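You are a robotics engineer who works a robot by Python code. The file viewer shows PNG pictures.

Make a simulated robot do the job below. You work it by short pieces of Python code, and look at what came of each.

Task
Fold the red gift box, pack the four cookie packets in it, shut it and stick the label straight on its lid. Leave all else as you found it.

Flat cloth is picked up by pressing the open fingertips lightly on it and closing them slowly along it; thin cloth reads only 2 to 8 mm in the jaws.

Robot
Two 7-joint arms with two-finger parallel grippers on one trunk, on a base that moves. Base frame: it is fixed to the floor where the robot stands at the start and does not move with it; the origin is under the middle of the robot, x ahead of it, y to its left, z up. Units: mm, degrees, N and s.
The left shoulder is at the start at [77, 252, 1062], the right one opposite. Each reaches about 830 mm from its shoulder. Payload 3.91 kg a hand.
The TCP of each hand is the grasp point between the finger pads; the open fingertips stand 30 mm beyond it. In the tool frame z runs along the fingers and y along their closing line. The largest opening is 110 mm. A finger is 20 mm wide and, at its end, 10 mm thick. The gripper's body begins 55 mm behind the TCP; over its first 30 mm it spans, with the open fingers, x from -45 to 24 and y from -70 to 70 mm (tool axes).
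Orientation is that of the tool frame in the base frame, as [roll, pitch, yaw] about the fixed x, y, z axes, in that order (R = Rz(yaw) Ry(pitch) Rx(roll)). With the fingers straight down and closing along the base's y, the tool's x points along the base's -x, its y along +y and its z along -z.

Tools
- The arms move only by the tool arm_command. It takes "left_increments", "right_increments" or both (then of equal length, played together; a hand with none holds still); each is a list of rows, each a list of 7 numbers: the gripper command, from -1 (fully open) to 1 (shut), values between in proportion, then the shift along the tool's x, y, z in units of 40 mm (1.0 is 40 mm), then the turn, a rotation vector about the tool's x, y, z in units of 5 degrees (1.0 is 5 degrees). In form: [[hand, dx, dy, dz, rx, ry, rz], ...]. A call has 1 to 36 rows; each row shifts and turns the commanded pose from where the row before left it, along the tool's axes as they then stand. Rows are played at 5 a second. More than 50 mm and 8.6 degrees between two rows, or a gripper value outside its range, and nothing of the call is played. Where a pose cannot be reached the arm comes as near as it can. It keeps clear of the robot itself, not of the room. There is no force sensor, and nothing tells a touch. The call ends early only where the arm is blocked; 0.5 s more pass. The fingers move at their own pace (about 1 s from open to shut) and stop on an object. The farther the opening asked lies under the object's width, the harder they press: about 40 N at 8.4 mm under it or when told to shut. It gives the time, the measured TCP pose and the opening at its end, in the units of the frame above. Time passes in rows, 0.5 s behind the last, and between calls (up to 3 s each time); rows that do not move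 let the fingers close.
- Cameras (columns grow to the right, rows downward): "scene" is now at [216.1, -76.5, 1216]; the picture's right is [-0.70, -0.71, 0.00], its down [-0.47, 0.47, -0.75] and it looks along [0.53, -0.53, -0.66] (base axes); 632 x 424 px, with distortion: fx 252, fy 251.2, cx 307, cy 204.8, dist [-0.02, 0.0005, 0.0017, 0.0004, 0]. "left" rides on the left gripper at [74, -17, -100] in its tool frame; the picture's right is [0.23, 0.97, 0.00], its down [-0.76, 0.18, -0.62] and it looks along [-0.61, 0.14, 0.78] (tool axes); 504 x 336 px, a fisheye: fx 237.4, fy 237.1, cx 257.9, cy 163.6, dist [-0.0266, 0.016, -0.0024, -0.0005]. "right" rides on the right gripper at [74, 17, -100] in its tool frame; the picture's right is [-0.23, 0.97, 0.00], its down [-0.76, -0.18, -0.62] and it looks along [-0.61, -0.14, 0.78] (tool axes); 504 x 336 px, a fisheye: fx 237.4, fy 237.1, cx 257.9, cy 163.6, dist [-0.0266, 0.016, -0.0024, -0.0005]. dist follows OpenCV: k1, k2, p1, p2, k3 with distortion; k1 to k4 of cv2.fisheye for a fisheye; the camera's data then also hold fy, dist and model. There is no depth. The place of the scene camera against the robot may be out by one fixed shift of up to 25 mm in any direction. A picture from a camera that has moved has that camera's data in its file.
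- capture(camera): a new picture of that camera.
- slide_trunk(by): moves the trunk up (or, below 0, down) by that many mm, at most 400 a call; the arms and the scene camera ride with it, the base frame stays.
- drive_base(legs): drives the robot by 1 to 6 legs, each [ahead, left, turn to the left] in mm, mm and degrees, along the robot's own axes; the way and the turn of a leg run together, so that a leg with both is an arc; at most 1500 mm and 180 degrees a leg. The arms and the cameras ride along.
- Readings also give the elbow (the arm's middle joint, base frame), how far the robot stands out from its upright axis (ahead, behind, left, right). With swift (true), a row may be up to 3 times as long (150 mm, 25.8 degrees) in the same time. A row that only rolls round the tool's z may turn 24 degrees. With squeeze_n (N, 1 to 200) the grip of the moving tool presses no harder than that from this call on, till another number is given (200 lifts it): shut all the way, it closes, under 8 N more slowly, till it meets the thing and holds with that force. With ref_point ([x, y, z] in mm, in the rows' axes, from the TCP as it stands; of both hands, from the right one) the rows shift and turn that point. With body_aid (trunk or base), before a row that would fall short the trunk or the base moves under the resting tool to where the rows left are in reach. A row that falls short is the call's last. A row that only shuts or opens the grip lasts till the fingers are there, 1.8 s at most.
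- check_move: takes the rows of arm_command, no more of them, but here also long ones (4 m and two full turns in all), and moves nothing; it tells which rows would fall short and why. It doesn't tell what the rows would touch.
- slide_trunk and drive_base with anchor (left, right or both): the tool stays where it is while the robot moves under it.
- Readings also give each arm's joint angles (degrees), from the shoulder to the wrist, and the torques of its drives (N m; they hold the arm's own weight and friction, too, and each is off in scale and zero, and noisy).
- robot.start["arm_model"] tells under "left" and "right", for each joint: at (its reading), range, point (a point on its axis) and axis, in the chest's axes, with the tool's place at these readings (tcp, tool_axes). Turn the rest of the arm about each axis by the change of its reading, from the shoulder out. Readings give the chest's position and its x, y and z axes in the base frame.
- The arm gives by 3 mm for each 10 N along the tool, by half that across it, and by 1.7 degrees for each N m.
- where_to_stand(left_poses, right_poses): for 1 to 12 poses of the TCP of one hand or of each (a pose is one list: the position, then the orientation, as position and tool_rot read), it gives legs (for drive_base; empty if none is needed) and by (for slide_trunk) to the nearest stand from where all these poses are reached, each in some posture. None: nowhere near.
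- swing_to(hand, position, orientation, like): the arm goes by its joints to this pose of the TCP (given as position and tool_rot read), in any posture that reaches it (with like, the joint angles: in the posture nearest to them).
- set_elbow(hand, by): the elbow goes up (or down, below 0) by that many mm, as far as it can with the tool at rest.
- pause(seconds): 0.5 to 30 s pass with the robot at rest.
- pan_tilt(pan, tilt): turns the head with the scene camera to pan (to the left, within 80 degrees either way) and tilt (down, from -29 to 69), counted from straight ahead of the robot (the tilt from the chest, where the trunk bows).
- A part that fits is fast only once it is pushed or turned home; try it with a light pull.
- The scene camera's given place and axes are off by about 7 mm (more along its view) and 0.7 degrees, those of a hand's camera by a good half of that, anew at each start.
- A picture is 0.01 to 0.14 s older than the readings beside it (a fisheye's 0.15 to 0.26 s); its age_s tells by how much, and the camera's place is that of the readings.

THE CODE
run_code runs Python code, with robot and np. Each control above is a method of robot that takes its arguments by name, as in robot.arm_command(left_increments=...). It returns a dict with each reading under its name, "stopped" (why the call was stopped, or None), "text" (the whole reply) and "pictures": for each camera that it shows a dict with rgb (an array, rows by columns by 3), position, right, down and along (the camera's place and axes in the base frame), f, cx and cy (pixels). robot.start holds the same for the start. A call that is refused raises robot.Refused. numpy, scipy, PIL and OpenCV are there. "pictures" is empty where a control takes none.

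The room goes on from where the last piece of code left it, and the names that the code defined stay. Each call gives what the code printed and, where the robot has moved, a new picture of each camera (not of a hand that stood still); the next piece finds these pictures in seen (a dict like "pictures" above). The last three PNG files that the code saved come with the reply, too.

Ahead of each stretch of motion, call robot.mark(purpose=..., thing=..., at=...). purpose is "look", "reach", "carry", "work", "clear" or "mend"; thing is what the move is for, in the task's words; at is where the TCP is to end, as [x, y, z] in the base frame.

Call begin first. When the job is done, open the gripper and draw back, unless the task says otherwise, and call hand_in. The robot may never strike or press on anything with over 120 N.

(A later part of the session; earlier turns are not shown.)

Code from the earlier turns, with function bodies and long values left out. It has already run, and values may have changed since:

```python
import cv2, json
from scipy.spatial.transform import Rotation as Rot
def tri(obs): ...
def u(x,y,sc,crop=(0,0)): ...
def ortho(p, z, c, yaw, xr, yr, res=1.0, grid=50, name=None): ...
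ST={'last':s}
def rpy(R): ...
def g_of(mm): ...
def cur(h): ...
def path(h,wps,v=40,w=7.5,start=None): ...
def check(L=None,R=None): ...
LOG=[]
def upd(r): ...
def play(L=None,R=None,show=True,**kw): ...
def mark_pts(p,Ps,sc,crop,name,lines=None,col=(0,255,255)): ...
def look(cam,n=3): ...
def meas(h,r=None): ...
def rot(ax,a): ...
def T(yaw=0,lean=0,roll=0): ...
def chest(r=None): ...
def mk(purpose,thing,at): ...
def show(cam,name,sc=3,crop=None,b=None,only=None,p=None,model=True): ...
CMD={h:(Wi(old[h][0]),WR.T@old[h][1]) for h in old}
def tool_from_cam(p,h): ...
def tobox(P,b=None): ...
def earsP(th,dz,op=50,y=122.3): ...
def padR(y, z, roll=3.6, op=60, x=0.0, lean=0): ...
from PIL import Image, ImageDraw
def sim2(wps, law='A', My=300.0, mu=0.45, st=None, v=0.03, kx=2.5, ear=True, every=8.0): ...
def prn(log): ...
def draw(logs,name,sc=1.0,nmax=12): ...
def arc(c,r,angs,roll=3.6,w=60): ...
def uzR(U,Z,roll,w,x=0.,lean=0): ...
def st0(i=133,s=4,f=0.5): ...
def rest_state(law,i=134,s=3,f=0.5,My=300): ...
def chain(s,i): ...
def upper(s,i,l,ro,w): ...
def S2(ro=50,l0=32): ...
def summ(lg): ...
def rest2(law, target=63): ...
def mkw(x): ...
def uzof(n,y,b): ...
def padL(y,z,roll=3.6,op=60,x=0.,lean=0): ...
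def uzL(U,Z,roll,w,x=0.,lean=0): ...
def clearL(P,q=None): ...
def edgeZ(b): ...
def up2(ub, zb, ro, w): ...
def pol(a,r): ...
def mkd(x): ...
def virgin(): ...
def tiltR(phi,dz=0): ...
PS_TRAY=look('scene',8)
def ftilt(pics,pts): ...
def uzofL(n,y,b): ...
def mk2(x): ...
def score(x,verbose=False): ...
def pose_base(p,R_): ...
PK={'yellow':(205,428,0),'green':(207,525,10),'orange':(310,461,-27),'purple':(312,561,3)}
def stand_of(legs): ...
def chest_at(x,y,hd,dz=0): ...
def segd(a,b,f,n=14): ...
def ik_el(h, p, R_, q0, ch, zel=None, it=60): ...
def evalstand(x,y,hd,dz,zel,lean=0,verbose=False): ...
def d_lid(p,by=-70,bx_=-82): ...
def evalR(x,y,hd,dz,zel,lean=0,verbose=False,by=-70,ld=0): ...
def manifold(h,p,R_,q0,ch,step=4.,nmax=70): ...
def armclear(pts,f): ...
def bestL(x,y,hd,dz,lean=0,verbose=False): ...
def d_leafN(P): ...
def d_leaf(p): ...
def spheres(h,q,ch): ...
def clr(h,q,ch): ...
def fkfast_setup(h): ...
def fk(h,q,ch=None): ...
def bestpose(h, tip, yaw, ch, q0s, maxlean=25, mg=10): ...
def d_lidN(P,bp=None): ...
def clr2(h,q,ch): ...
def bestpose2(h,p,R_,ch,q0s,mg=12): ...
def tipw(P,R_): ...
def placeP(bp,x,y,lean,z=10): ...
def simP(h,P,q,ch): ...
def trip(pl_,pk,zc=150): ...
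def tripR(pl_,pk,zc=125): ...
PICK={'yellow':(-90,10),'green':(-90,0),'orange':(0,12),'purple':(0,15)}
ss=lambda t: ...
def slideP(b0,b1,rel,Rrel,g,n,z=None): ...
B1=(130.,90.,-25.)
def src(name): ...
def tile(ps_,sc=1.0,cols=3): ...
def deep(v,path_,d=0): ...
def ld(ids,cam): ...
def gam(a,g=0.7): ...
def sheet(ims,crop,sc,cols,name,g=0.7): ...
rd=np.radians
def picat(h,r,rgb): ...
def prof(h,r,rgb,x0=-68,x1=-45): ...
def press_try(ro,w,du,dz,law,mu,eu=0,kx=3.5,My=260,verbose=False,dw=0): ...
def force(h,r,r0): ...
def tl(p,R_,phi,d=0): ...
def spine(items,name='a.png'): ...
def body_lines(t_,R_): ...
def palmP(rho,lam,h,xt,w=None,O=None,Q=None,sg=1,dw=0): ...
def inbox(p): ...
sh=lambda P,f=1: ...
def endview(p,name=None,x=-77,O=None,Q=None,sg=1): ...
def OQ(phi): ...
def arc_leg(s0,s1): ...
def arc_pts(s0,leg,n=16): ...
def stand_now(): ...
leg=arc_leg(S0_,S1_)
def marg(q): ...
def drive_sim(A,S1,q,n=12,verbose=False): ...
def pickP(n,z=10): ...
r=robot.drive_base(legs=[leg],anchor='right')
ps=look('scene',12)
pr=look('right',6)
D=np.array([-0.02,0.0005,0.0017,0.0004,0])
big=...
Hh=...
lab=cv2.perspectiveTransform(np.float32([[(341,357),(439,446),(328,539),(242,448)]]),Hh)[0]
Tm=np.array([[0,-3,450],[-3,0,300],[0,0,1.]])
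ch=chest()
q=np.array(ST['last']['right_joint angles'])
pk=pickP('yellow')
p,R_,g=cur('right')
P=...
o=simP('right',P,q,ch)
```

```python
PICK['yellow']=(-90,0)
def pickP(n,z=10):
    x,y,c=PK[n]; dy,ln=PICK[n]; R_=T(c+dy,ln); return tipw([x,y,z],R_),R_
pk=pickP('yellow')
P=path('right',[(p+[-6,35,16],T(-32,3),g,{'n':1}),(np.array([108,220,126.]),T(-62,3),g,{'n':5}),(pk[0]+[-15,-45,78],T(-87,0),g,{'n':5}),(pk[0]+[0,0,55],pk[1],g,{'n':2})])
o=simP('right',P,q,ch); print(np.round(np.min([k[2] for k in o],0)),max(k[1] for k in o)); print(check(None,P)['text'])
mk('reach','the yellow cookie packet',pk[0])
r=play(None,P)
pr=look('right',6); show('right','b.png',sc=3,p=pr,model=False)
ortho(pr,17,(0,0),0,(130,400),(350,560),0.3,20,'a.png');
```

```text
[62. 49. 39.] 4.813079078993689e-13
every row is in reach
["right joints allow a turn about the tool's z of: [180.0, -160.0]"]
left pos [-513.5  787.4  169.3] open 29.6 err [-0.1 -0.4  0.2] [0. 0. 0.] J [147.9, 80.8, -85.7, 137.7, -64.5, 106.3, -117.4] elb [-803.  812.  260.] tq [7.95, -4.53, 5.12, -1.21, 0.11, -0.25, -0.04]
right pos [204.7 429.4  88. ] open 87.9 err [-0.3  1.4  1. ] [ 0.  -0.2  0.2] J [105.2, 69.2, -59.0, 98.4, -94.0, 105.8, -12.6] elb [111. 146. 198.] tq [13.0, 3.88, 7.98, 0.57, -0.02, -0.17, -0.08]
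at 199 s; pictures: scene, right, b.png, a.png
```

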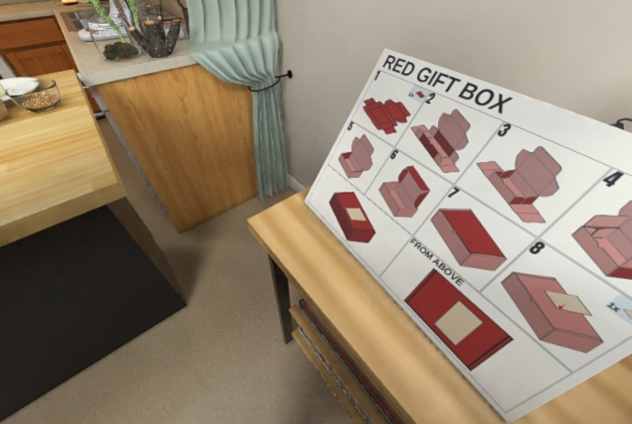

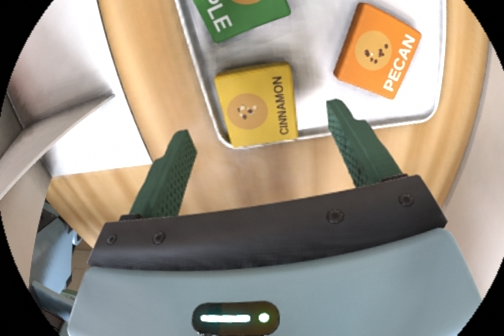

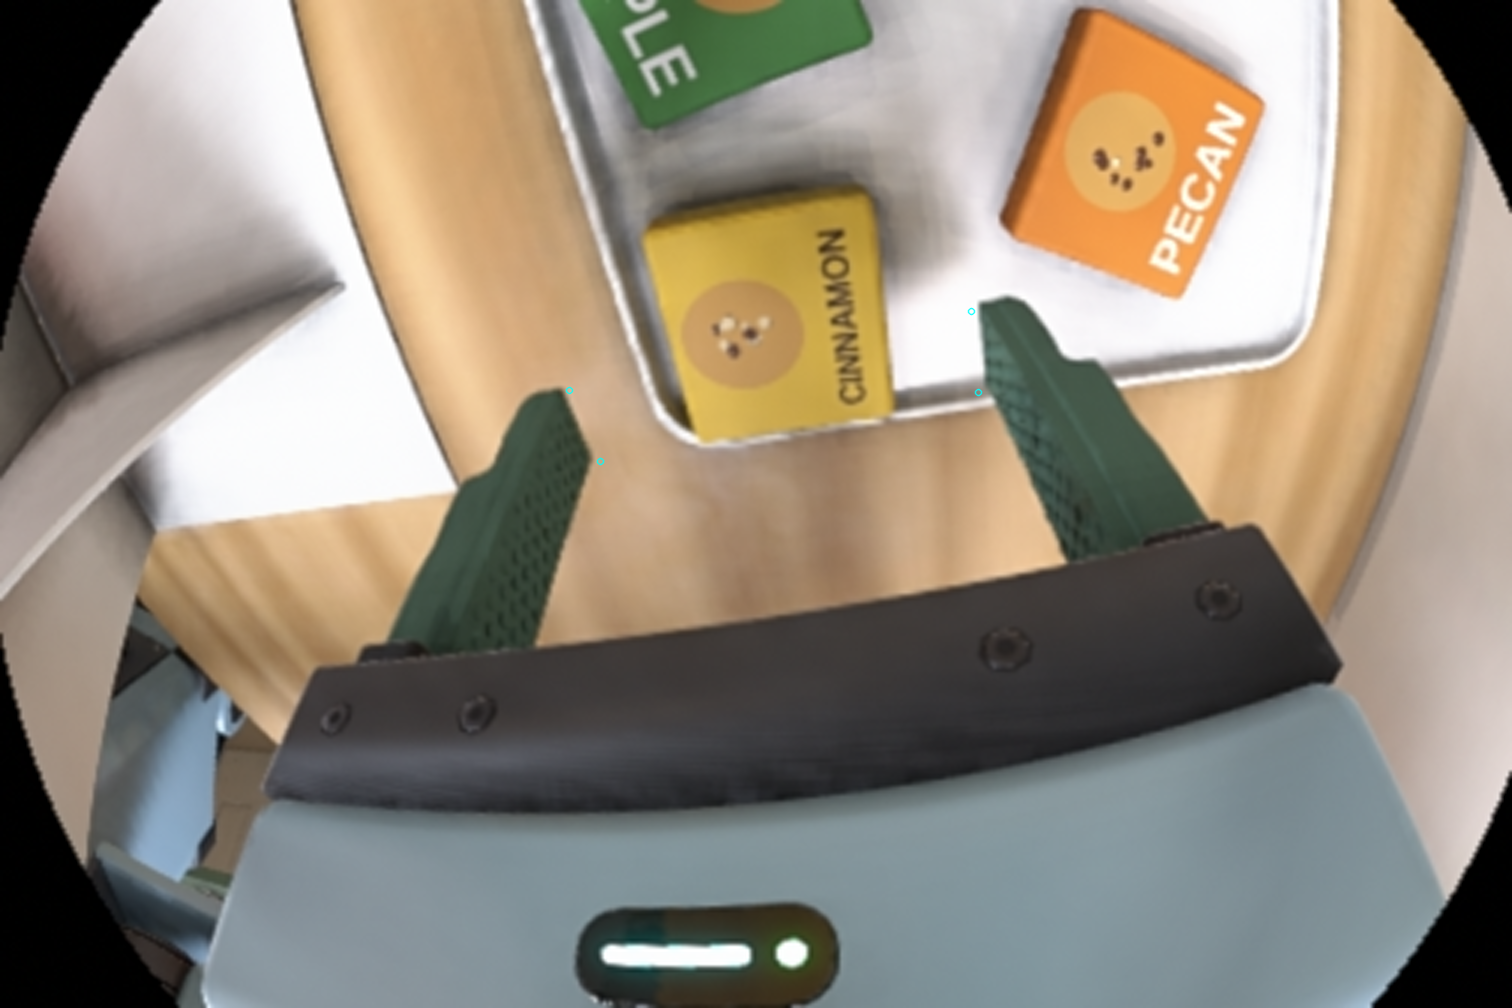

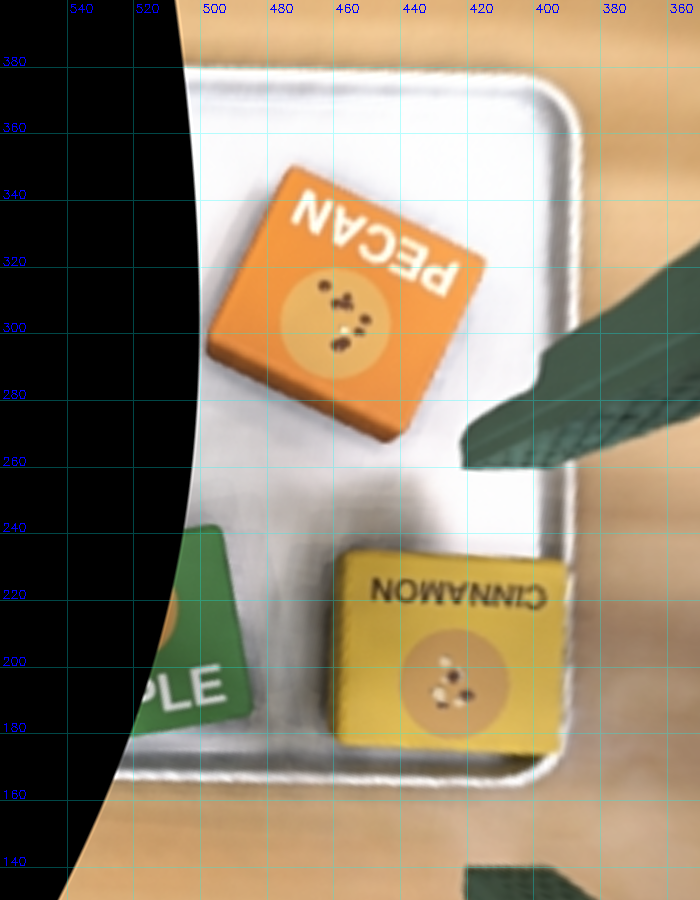

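```python
PT1=pr; ct=(40,120,180,185)
mark_pts(PS_TRAY,None,10,ct,'a.png'); mark_pts(pr,None,6,(190,0,450,160),'b.png'); print(src('tri'),src('onz'),src('u'))
```

```text
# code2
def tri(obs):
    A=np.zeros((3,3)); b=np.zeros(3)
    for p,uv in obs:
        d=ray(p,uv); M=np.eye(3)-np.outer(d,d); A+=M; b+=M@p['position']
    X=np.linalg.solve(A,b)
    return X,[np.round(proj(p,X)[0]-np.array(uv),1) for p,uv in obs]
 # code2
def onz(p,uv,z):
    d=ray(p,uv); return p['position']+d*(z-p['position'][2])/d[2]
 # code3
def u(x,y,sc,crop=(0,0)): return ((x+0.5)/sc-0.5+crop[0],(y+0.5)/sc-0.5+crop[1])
at 199 s; pictures: a.png, b.png
```

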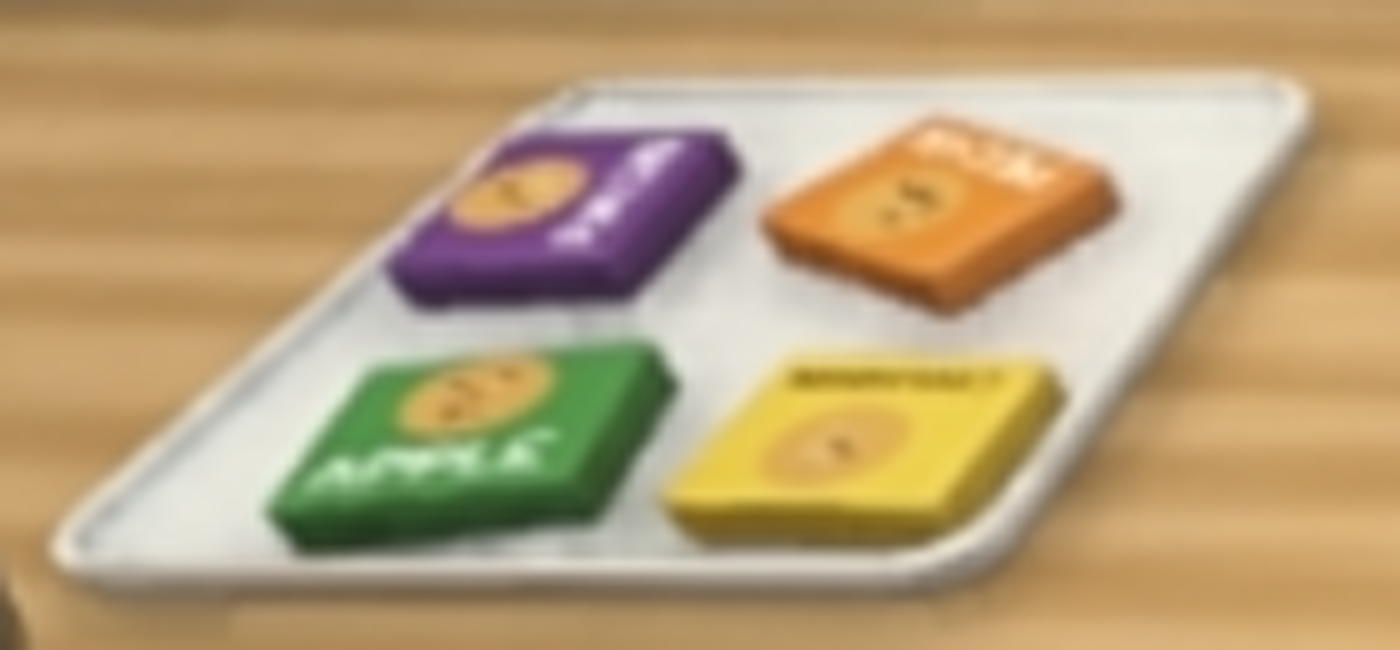

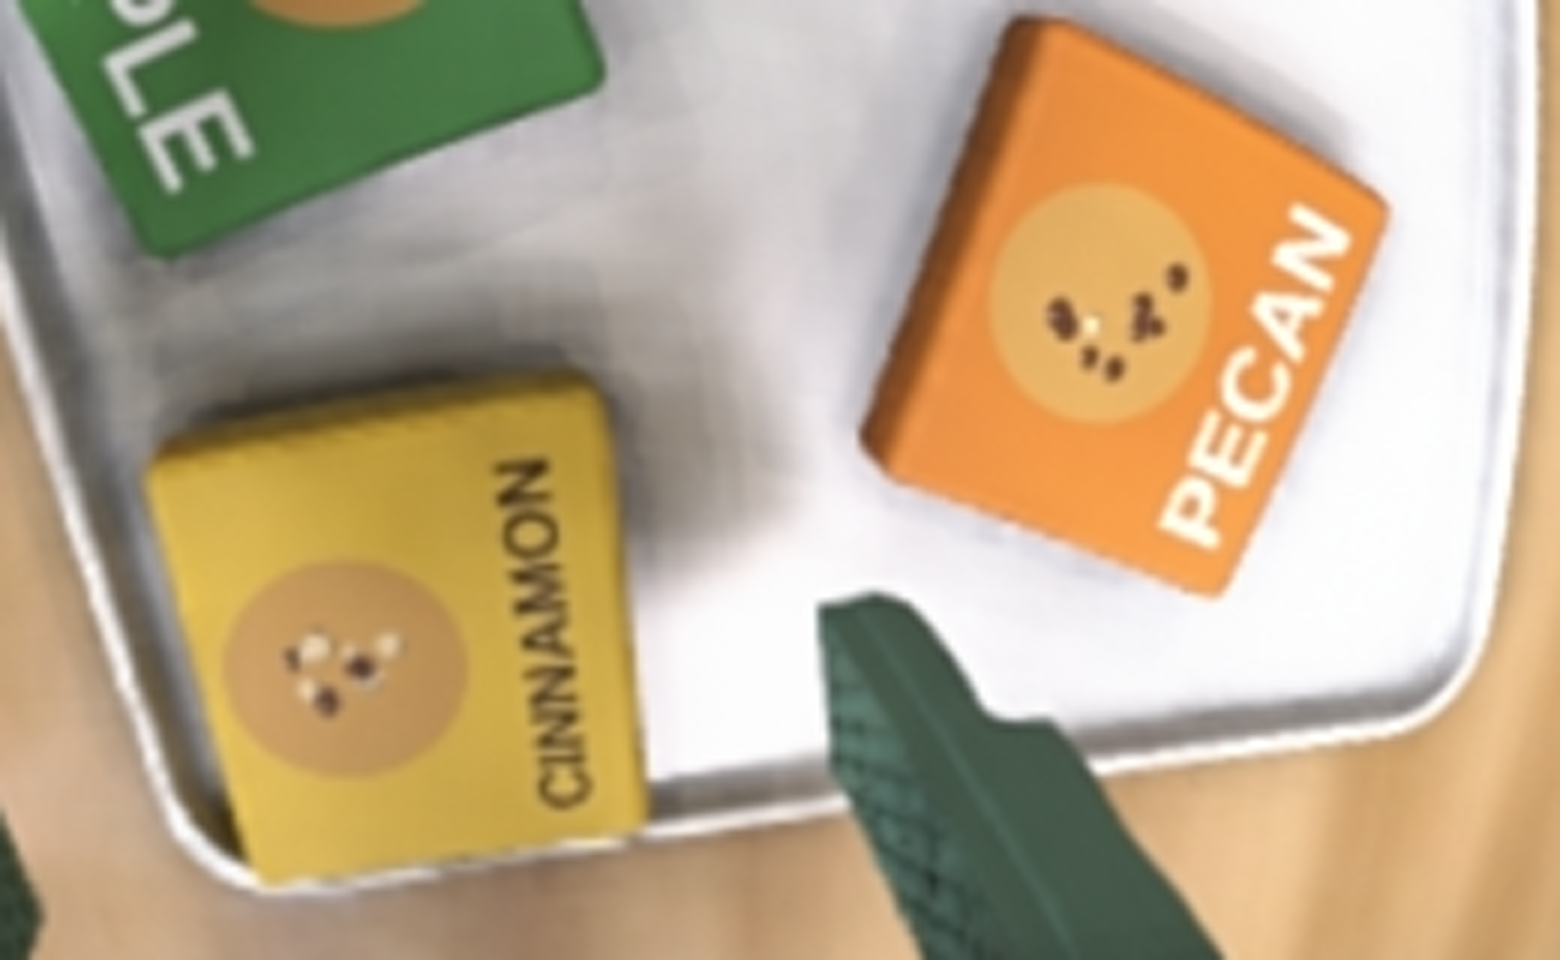

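```python
cb=(190,0,450,160)
M_=[('y cookie',(836,446),(345,668)),('y FL top',(662,500),(147,468)),('y FR top',(940,502),(258,886)),('y BR top',(1045,360),(652,828)),('y BL top',(790,352),(600,385)),
 ('o cookie',(908,203),(1100,303)),('o right top',(1108,172),(1218,600)),('o back top',(935,112),(1392,205)),('o front top',(935,284),(895,483)),('o front bot',(950,318),(858,440)),
 ('g FR top',(575,480),(158,260)),('g BR top',(655,340),(606,85)),('rim FR',(975,548),(205,862)),('rim BR',(1293,85),(1450,700))]
for n,a,b_ in M_:
    X,e=tri([(PS_TRAY,u(*a,10,ct)),(PT1,u(*b_,6,cb))]); print(n,np.round(X,1),e)
```

```text
y cookie [195.  426.3  19.7] [array([ 0.3, -0.2]), array([-0.8, -0.5])]
y FL top [177.3 458.9  17.7] [array([ 0.2, -0.1]), array([-0.5, -0.3])]
y FR top [174.3 393.6  18.4] [array([ 0., -0.]), array([-0., -0.])]
y BR top [231.1 393.   19.2] [array([ 0.5, -0.5]), array([-1.5, -1.1])]
y BL top [234.4 457.7  19.1] [array([ 0.2, -0.2]), array([-0.8, -0.5])]
o cookie [301.  460.6  19.7] [array([ 0.1, -0.1]), array([-0.3, -0.2])]
o right top [319.6 415.8  18.5] [array([ 0.2, -0.5]), array([-1.3, -1. ])]
o back top [346.9 474.1  21.1] [array([ 0.2, -0.3]), array([-0.9, -0.6])]
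o front top [269.9 439.   16.5] [array([ 0.6, -0.7]), array([-2.3, -1.6])]
o front bot [269.3 440.9   5.6] [array([ 0.3, -0.3]), array([-1. , -0.7])]
g FR top [186.1 484.6  16.9] [array([ 0.2, -0.1]), array([-0.5, -0.2])]
g BR top [241.6 494.9  18.3] [array([ 0.4, -0.2]), array([-1.3, -0.8])]
rim FR [167.  390.3   8.2] [array([-1.4,  0.9]), array([3.2, 1.9])]
rim BR [374.2 388.8  13. ] [array([ 0.1, -0.2]), array([-0.5, -0.4])]
at 199 s; pictures: none, as the robot has not moved
```

```python
def tcpz(x,y,z,R_): return np.array([x,y,z],float)-R_[:,2]*30      # TCP for the fingertips' centre at (x,y,z)
Ry=T(-92.6); x0,y0=204.5,425.0
P=[(tcpz(x0+1,y0+1,40,Ry),Ry,g_of(76)),(tcpz(x0+2,y0,23,Ry),Ry,g_of(72)),(tcpz(x0+2,y0,14.5,Ry),Ry,g_of(72)),(tcpz(x0+7.5,y0,13,Ry),Ry,g_of(68)),(tcpz(x0+9,y0,8,Ry),Ry,g_of(64)),(tcpz(x0+9,y0,7,Ry),Ry,1.0),(tcpz(x0+9,y0,7,Ry),Ry,1.0),(tcpz(x0+9,y0,7,Ry),Ry,1.0)]
mk('reach','the yellow cookie packet',P[-1][0])
r=play(None,P,squeeze_n=10)
pr=look('right',4); show('right','b.png',sc=3,p=pr,model=False)
```

```text
["right joints allow a turn about the tool's z of: [180.0, -160.0]"]
left pos [-513.3  787.1  169.4] open 29.6 err [ 0.1 -0.6  0.3] [0. 0. 0.] J [147.9, 80.8, -85.7, 137.7, -64.5, 106.3, -117.4] elb [-803.  812.  260.] tq [8.03, -4.03, 5.59, -1.97, 0.13, -0.17, -0.15]
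right pos [211.  425.9  40.9] open 57.3 err [-2.5  0.9  3.9] [0.  0.4 0.2] J [99.8, 70.0, -60.3, 97.5, -96.1, 99.4, -12.1] elb [106. 140. 183.] tq [10.45, 5.09, 5.44, -0.36, -0.84, -0.15, -0.05]
at 202 s; pictures: scene, right, b.png
```

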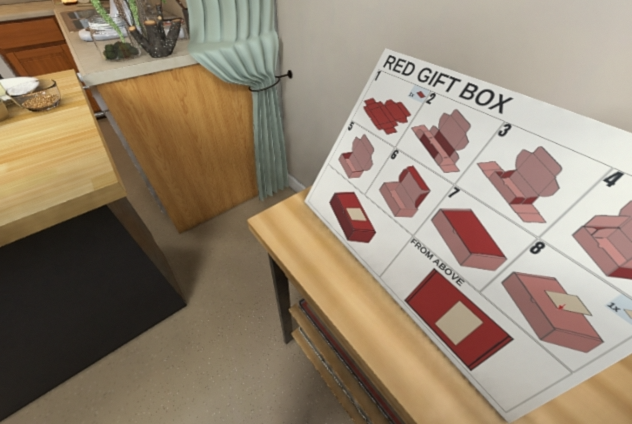

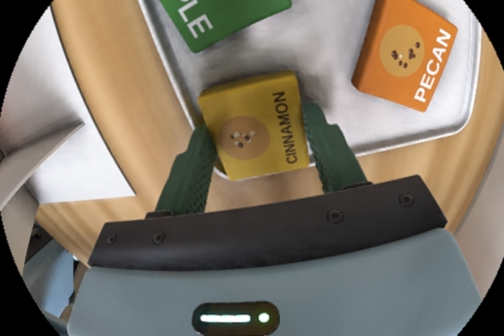

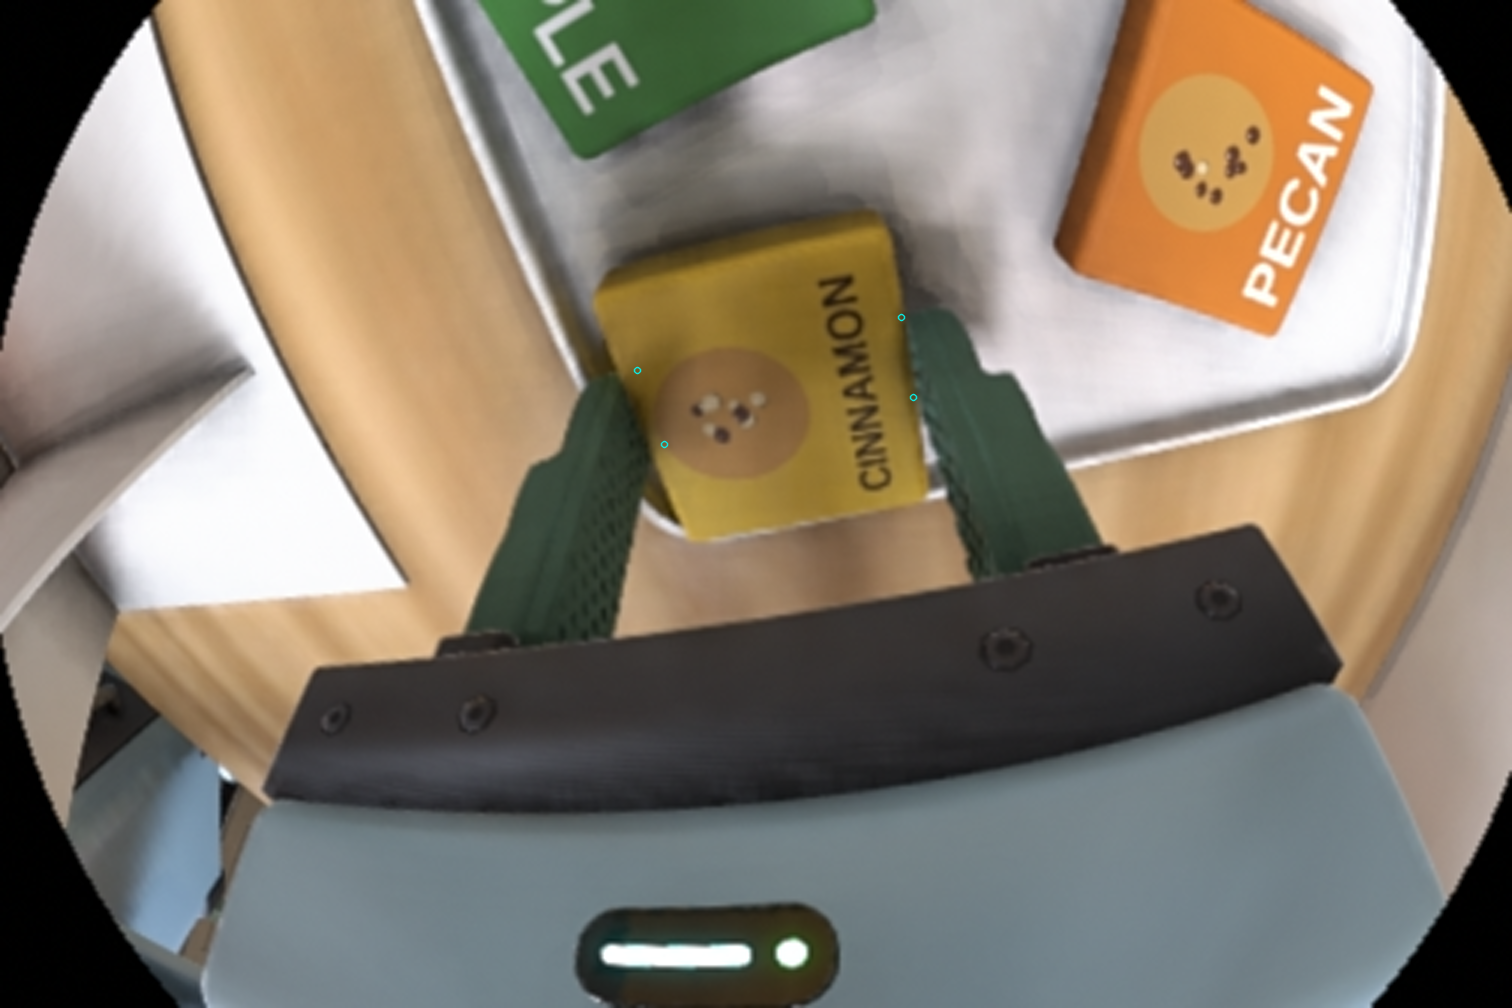

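```python
SLOT={'yellow':(-30,-50,0),'green':(-30,50,0),'orange':(40,-50,12),'purple':(40,50,12)}
def slotP(n,z):
    x,y,ln=SLOT[n]; R_=T(B1[2],ln); c=rot('z',B1[2])@np.array([x,y,0.])+[B1[0],B1[1],0]; return tcpz(c[0],c[1],z,R_),R_
def smooth(P,start,it=2,keep=2):
    pts=np.array([start[0]]+[q[0] for q in P])
    for _ in range(it): pts[keep:-keep]=0.25*pts[keep-1:-keep-1]+0.5*pts[keep:-keep]+0.25*pts[keep+1:len(pts)-keep+1]
    return [(pts[i+1],q[1],q[2]) for i,q in enumerate(P)]
def report(P):
    o=simP('right',P,np.array(ST['last']['right_joint angles']),chest()); print(len(P),'clr',np.round(np.min([k[2] for k in o],0)),'err %.1f'%max(k[1] for k in o),check(None,P)['text'])
def slerp(A,B,t): return A@Rot.from_rotvec(Rot.from_matrix(A.T@B).as_rotvec()*t).as_matrix()
p,R_,g=cur('right'); s,Rs=slotP('yellow',8.5)
P=path('right',[(p+[0,0,16],R_,1.0,{'n':1}),(p+[-8,-25,62],slerp(R_,Rs,0.12),1.0,{'n':2}),(np.array([150,305,133.]),slerp(R_,Rs,0.42),1.0,{'n':3}),(np.array([105,160,135.]),slerp(R_,Rs,0.8),1.0,{'n':4}),(s+[0,12,80],Rs,1.0,{'n':3}),(s+[0,0,14],Rs,1.0,{'n':2}),(s,Rs,1.0,{'n':2})])
P=smooth(P,cur('right'),1); report(P); print([np.round(np.r_[tobox(q[0])[:2],q[0][2]-37]) for q in P])
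```

```text
17 clr [63. 50. 57.] err 0.0 every row is in reach
[array([-66., 339.,  16.]), array([-64., 326.,  39.]), array([-64., 307.,  59.]), array([-66., 276.,  73.]), array([-69., 240.,  85.]), array([-71., 203.,  93.]), array([-68., 166.,  96.]), array([-62., 128.,  97.]), array([-57.,  90.,  98.]), array([-52.,  55.,  96.]), array([-47.,  22.,  92.]), array([-41.,  -8.,  87.]), array([-36., -33.,  75.]), array([-33., -45.,  48.]), array([-31., -49.,  22.]), array([-30., -50.,   8.]), array([-30., -50.,   2.])]
at 202 s; pictures: scene
```

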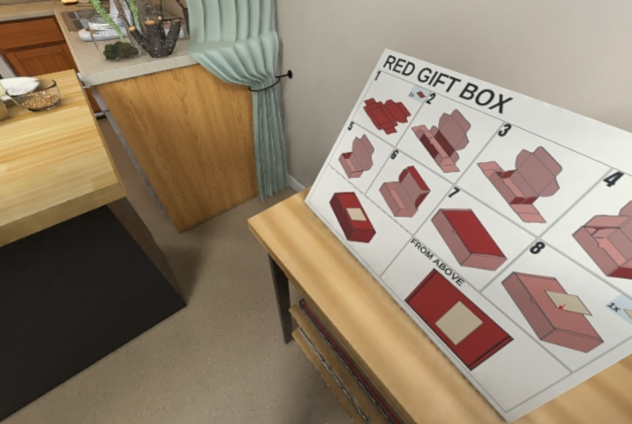

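```python
mk('carry','the yellow cookie packet',s)
r=play(None,P)
pr=look('right',4); show('right','b.png',sc=3,p=pr,only=['base','F','B','iL','iR'])
```

```text
["right joints allow a turn about the tool's z of: [290.0, -50.0]"]
left pos [-513.3  788.   169.6] open 29.6 err [0.2 0.3 0.5] [0. 0. 0.] J [147.8, 80.9, -85.8, 137.8, -64.7, 106.1, -117.5] elb [-806.  813.  263.] tq [7.19, -4.42, 5.04, -2.08, 0.01, -0.18, -0.12]
right pos [81.8 59.1 39.2] open 57.0 err [0.1 1.7 0.7] [-0.1 -0.3  0.4] J [118.5, 140.7, -88.3, 127.2, -88.4, 87.7, -118.2] elb [-180. -102.  236.] tq [-5.49, 1.48, 6.16, -0.24, -0.1, -0.25, -0.06]
at 206 s; pictures: scene, right, b.png
```

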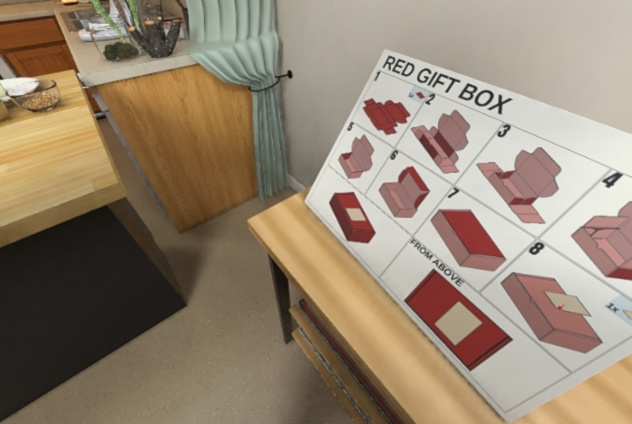

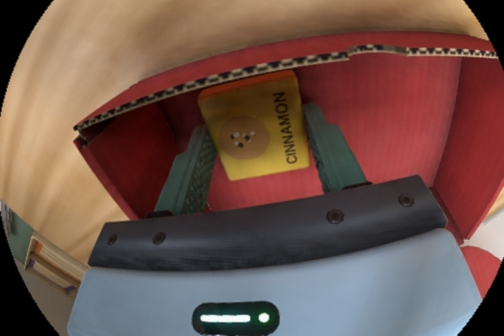

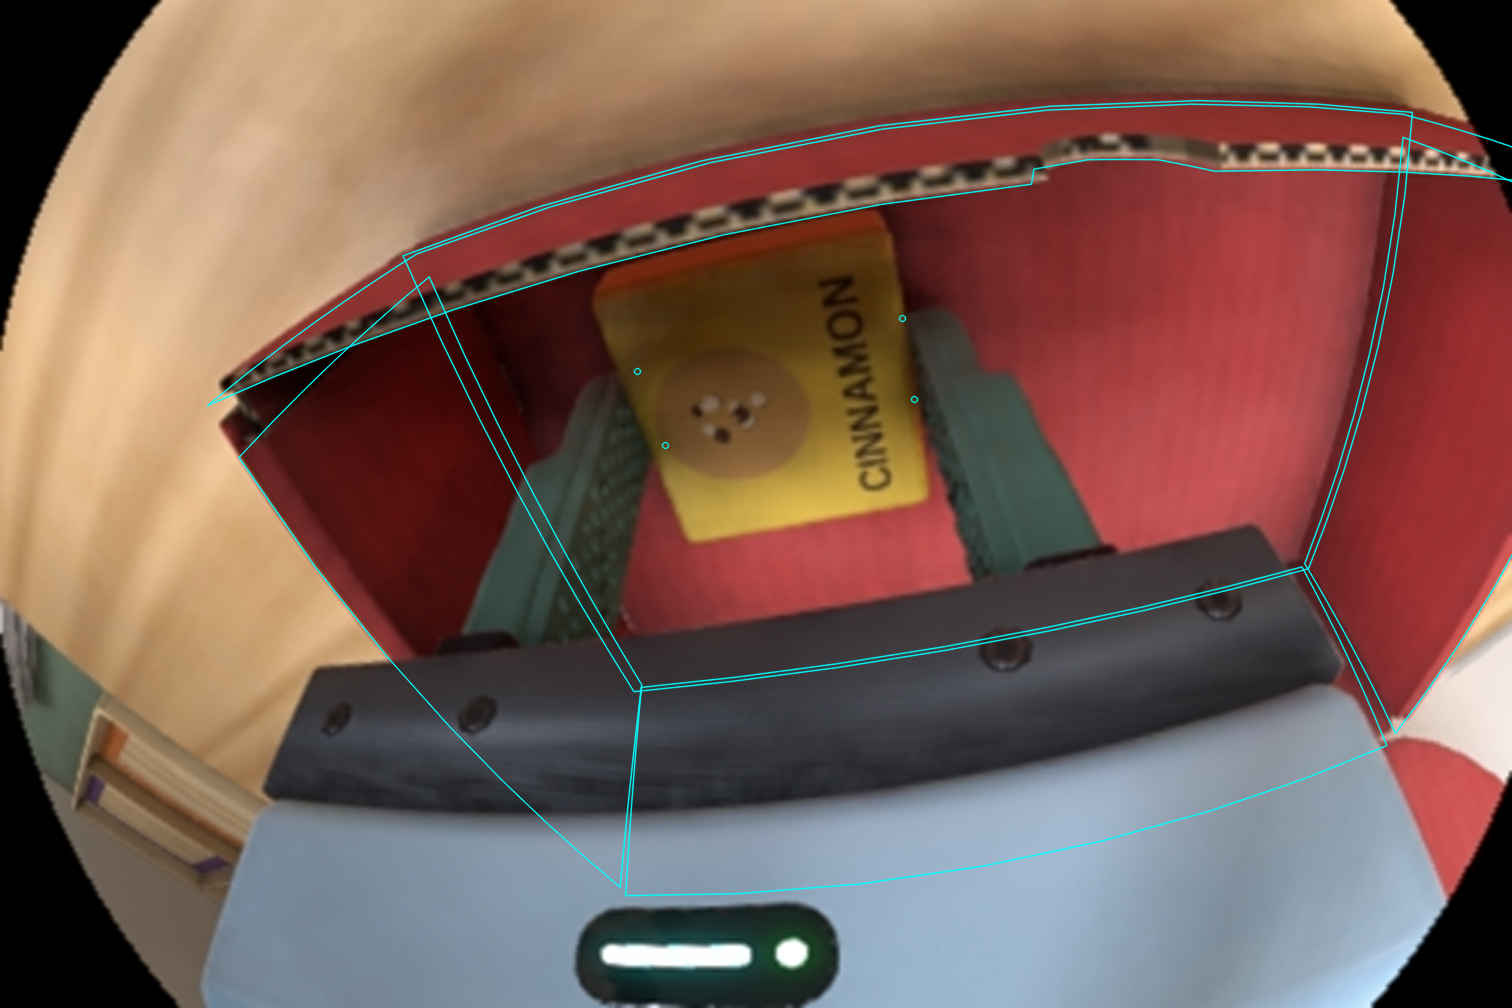

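```python
PK['green']=(208,521.7,10.5)
def to_tray(n,g2,off=(0,0,55)):
    p,R_,g=cur('right'); pk,Rk=pickP(n); go=g_of(ST['last']['right_opening']+14); b=tobox(p)
    P=path('right',[(p,R_,go,{'n':1}),(p+[0,0,8]-R_[:,2]*8,R_,go,{'n':1}),(p-R_[:,2]*52,R_,go,{'n':1}),(p-R_[:,2]*82+[0,14,0],slerp(R_,Rk,0.08),go,{'n':1})])
    way=[(np.array([112,200,132.]),slerp(R_,Rk,0.42),go),(np.array([175,340,122.]),slerp(R_,Rk,0.8),g2),(pk+[-6,-30,off[2]+14],Rk,g2),(pk+off,Rk,g2,{'n':2})]
    P+=path('right',way,start=P[-1],v=42); return smooth(P[:2],cur('right'),0)+smooth(P[2:],P[1],1,keep=2)
P=to_tray('green',g_of(80)); report(P); print([np.round(np.r_[tobox(q[0])[:2],q[0][2]-30]) for q in P])
```

```text
18 clr [62. 50. 57.] err 0.0 every row is in reach
[array([-30., -50.,   8.]), array([-30., -50.,  24.]), array([-30., -50.,  60.]), array([-36., -32.,  84.]), array([-43.,  -5.,  93.]), array([-49.,  27.,  96.]), array([-56.,  60.,  99.]), array([-61.,  94., 101.]), array([-63., 130., 100.]), array([-64., 169.,  97.]), array([-64., 207.,  94.]), array([-67., 245.,  91.]), array([-75., 283.,  87.]), array([-85., 320.,  82.]), array([-95., 357.,  76.]), array([-103.,  389.,   71.]), array([-108.,  409.,   64.]), array([-112.,  424.,   57.])]
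at 206 s; pictures: scene
```

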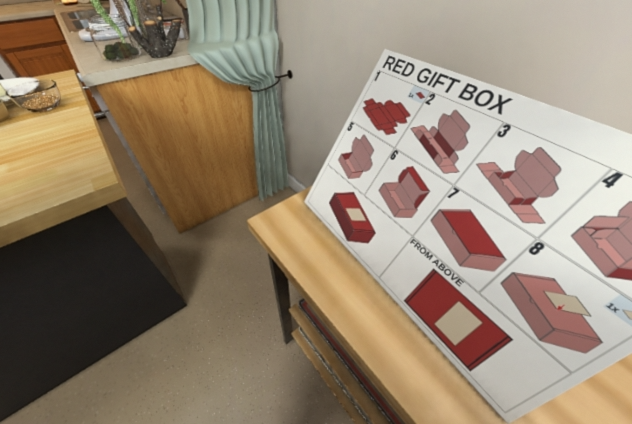

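```python
P=[(q[0],q[1],g_of(74)) for q in P]
mk('clear','the yellow cookie packet',P[3][0]); 
mk('reach','the green cookie packet',pickP('green')[0])
r=play(None,P)
pr=look('right',6); show('right','b.png',sc=3,p=pr,model=False); PT2=pr
ortho(pr,18.7,(0,0),0,(130,400),(380,640),0.3,20,'a.png');
```

```text
["right joints allow a turn about the tool's z of: [190.0, -150.0]"]
left pos [-513.2  788.   169.7] open 29.6 err [0.3 0.3 0.6] [0. 0. 0.] J [147.8, 80.9, -85.8, 137.8, -64.7, 106.2, -117.5] elb [-806.  813.  263.] tq [7.55, -3.96, 5.54, -2.68, 0.11, -0.22, -0.25]
right pos [205.1 522.2  88. ] open 74.3 err [-2.9  0.5  1. ] [-0.  -0.3  0.4] J [110.6, 53.4, -62.9, 85.0, -98.9, 106.9, -21.7] elb [121. 237. 193.] tq [16.77, 2.5, 7.62, 1.18, -0.14, -0.17, 0.0]
at 210 s; pictures: scene, right, b.png, a.png
```

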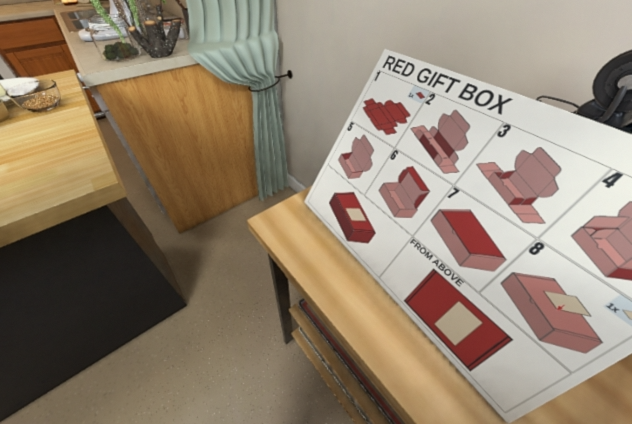

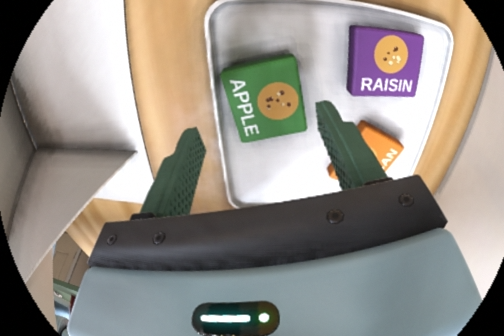

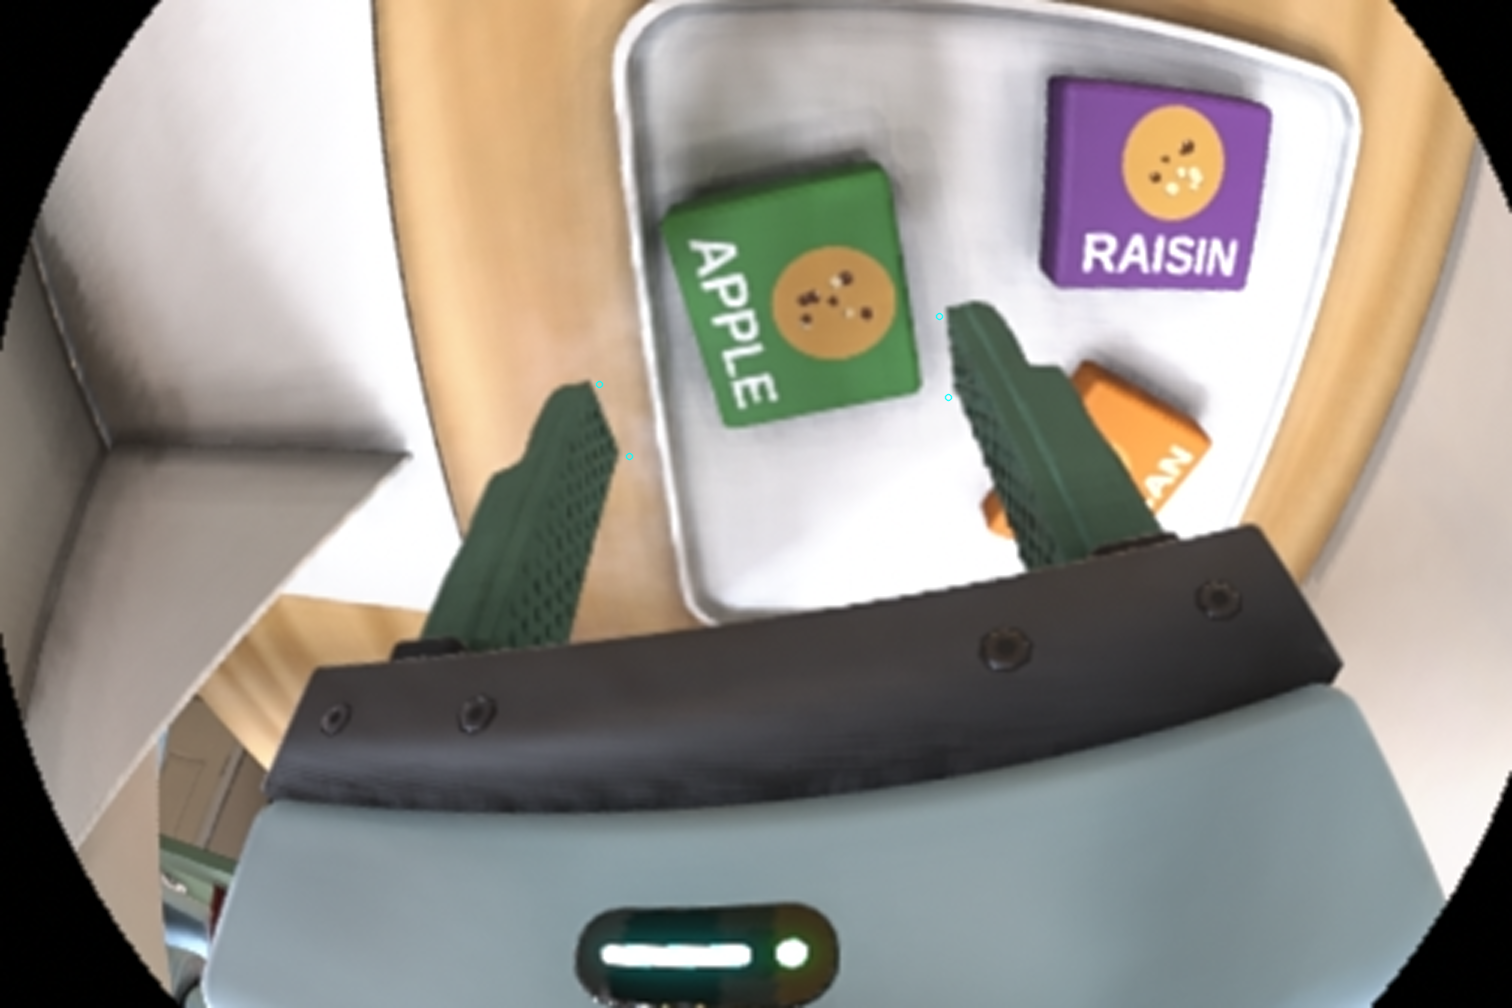

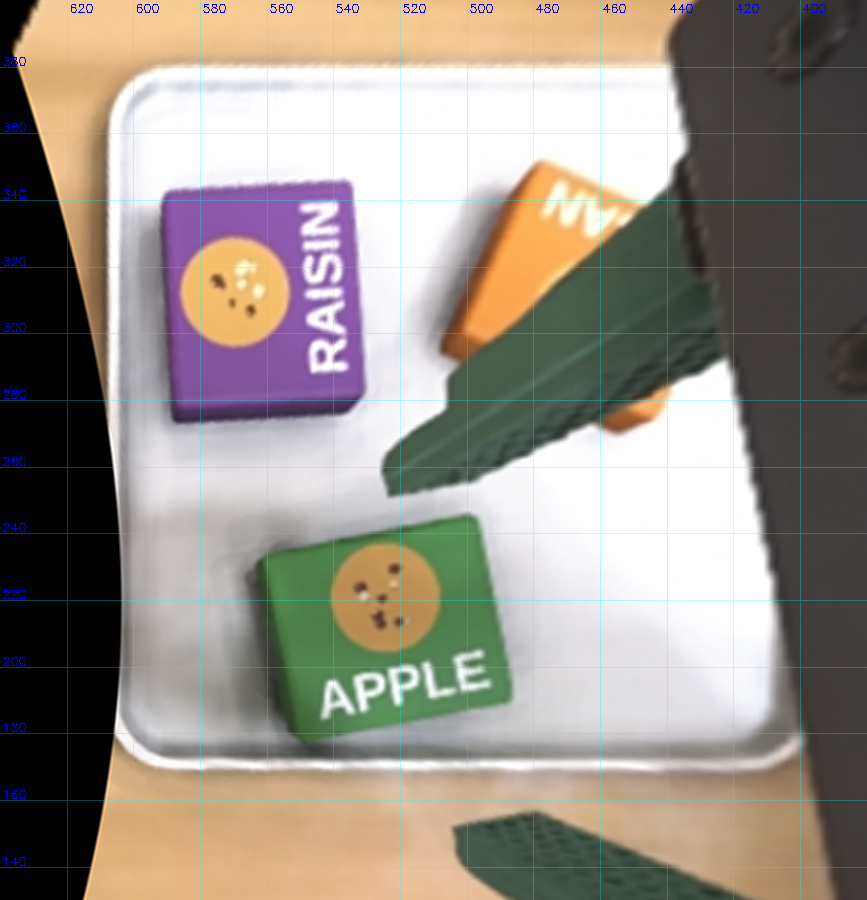

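```python
off=CMD['right'][0]-tool_from_cam(pr,'right')[0]; print(off)
Rg=T(11.5-90); e=np.array([np.cos(rd(11.5)),np.sin(rd(11.5))]); f=np.array([-e[1],e[0]]); c0=np.array([211.6,523.3])+off[:2]-f*3
def gp(d,z,g): c=c0+e*d; return (tcpz(c[0],c[1],z,Rg),Rg,g)
P=[gp(2,40,g_of(74)),gp(3.5,22,g_of(74)),gp(4,13,g_of(74)),gp(7,10,g_of(68)),gp(7,7.5,1.0),gp(7,7.5,1.0),gp(7,7.5,1.0)]
r=play(None,P)
pr=look('right',4); show('right','b.png',sc=2,p=pr,model=False)
p,R_,g=cur('right'); zt=meas('right')[0][2]-30; print('tip z',zt); s,Rs=slotP('green',zt-3.7+2.1-0.8)
P=path('right',[(p+[0,-2,16],R_,1.0,{'n':1}),(p+[-4,-35,55],slerp(R_,Rs,0.08),1.0,{'n':2}),(np.array([178,365,120.]),slerp(R_,Rs,0.35),1.0,{'n':3}),(np.array([140,245,135.]),slerp(R_,Rs,0.75),1.0,{'n':3}),(s+[3,8,84],Rs,1.0,{'n':3}),(s+[0,0,14],Rs,1.0,{'n':2}),(s,Rs,1.0,{'n':2})])
P=smooth(P,cur('right'),1); report(P); print([np.round(np.r_[tobox(q[0])[:2],q[0][2]-36]) for q in P])
```

```text
[ 1.82 -1.04 -1.44]
["right joints allow a turn about the tool's z of: [200.0, -140.0]"]
left pos [-513.2  788.   169.6] open 29.6 err [0.3 0.3 0.5] [0. 0. 0.] J [147.7, 80.9, -85.8, 137.8, -64.7, 106.1, -117.5] elb [-806.  813.  263.] tq [7.93, -4.83, 5.78, -2.11, 0.08, -0.2, -0.16]
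right pos [219.2 522.4  38.3] open 57.7 err [-1.6  1.7  0.8] [-0.1 -0.1  0.3] J [105.9, 53.6, -64.3, 82.6, -101.4, 101.1, -25.5] elb [121. 237. 174.] tq [16.91, 3.12, 7.51, 1.35, -0.03, -0.09, 0.01]
tip z 8.299999999999955
16 clr [58. 50. 57.] err 0.0 every row is in reach
[array([-99., 427.,  18.]), array([-94., 411.,  37.]), array([-88., 389.,  54.]), array([-83., 353.,  66.]), array([-78., 311.,  75.]), array([-73., 270.,  83.]), array([-67., 228.,  89.]), array([-62., 186.,  94.]), array([-56., 148.,  96.]), array([-48., 116.,  94.]), array([-39.,  87.,  89.]), array([-33.,  65.,  76.]), array([-30.,  54.,  49.]), array([-30.,  51.,  21.]), array([-30.,  50.,   7.]), array([-30.,  50.,  -0.])]
at 212 s; pictures: scene, right, b.png
```

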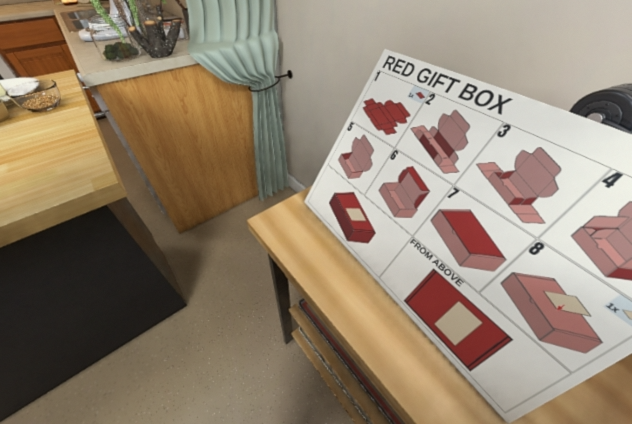

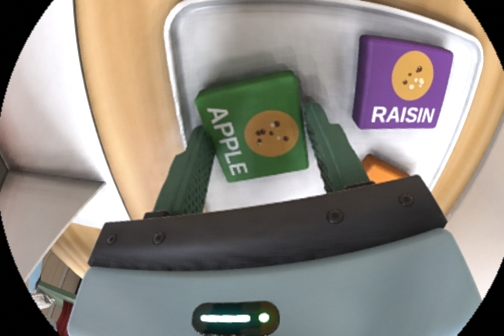

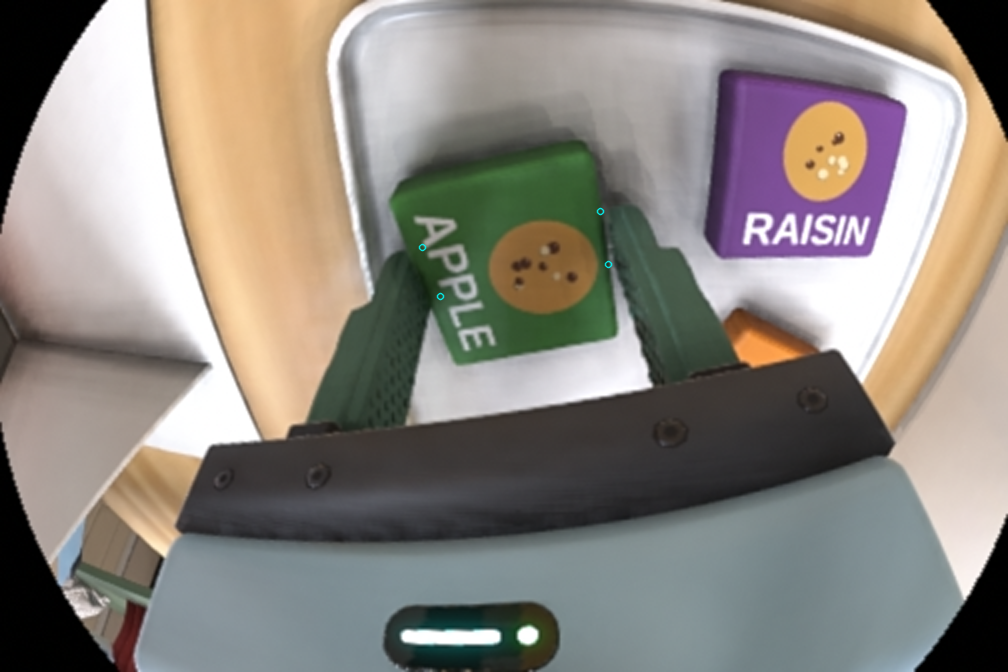

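```python
SLOT['green']=(-27.5,48,0); s,Rs=slotP('green',zt-3.7+2.1-0.8)
P=path('right',[(p+[0,-2,16],R_,1.0,{'n':1}),(p+[-4,-35,55],slerp(R_,Rs,0.08),1.0,{'n':2}),(np.array([178,365,120.]),slerp(R_,Rs,0.35),1.0,{'n':3}),(np.array([140,240,135.]),slerp(R_,Rs,0.75),1.0,{'n':3}),(s+[2,4,88],Rs,1.0,{'n':3}),(s+[0,0,14],Rs,1.0,{'n':2}),(s,Rs,1.0,{'n':2})])
P=smooth(P,cur('right'),1)
mk('carry','the green cookie packet',s)
r=play(None,P)
pr=look('right',4); show('right','b.png',sc=2,p=pr,model=False)
ortho(pr,17,B1[:2],B1[2],(-100,100),(-130,130),0.4,20,'a.png');
```

```text
["right joints allow a turn about the tool's z of: [270.0, -70.0]"]
left pos [-513.3  788.   170. ] open 29.6 err [0.2 0.3 0.9] [0. 0. 0.] J [148.2, 80.7, -85.5, 137.5, -64.2, 106.5, -117.3] elb [-805.  813.  258.] tq [7.31, -4.76, 4.67, -2.26, -0.02, -0.25, -0.17]
right pos [124.8 147.2  36.4] open 57.0 err [-0.5  2.1  0.5] [-0.2 -0.1  0.2] J [110.8, 124.0, -83.3, 125.9, -86.7, 84.0, -102.6] elb [-87. -76. 257.] tq [-0.8, 2.82, 7.05, -0.5, 0.05, -0.15, -0.02]
at 215 s; pictures: scene, right, b.png, a.png
```

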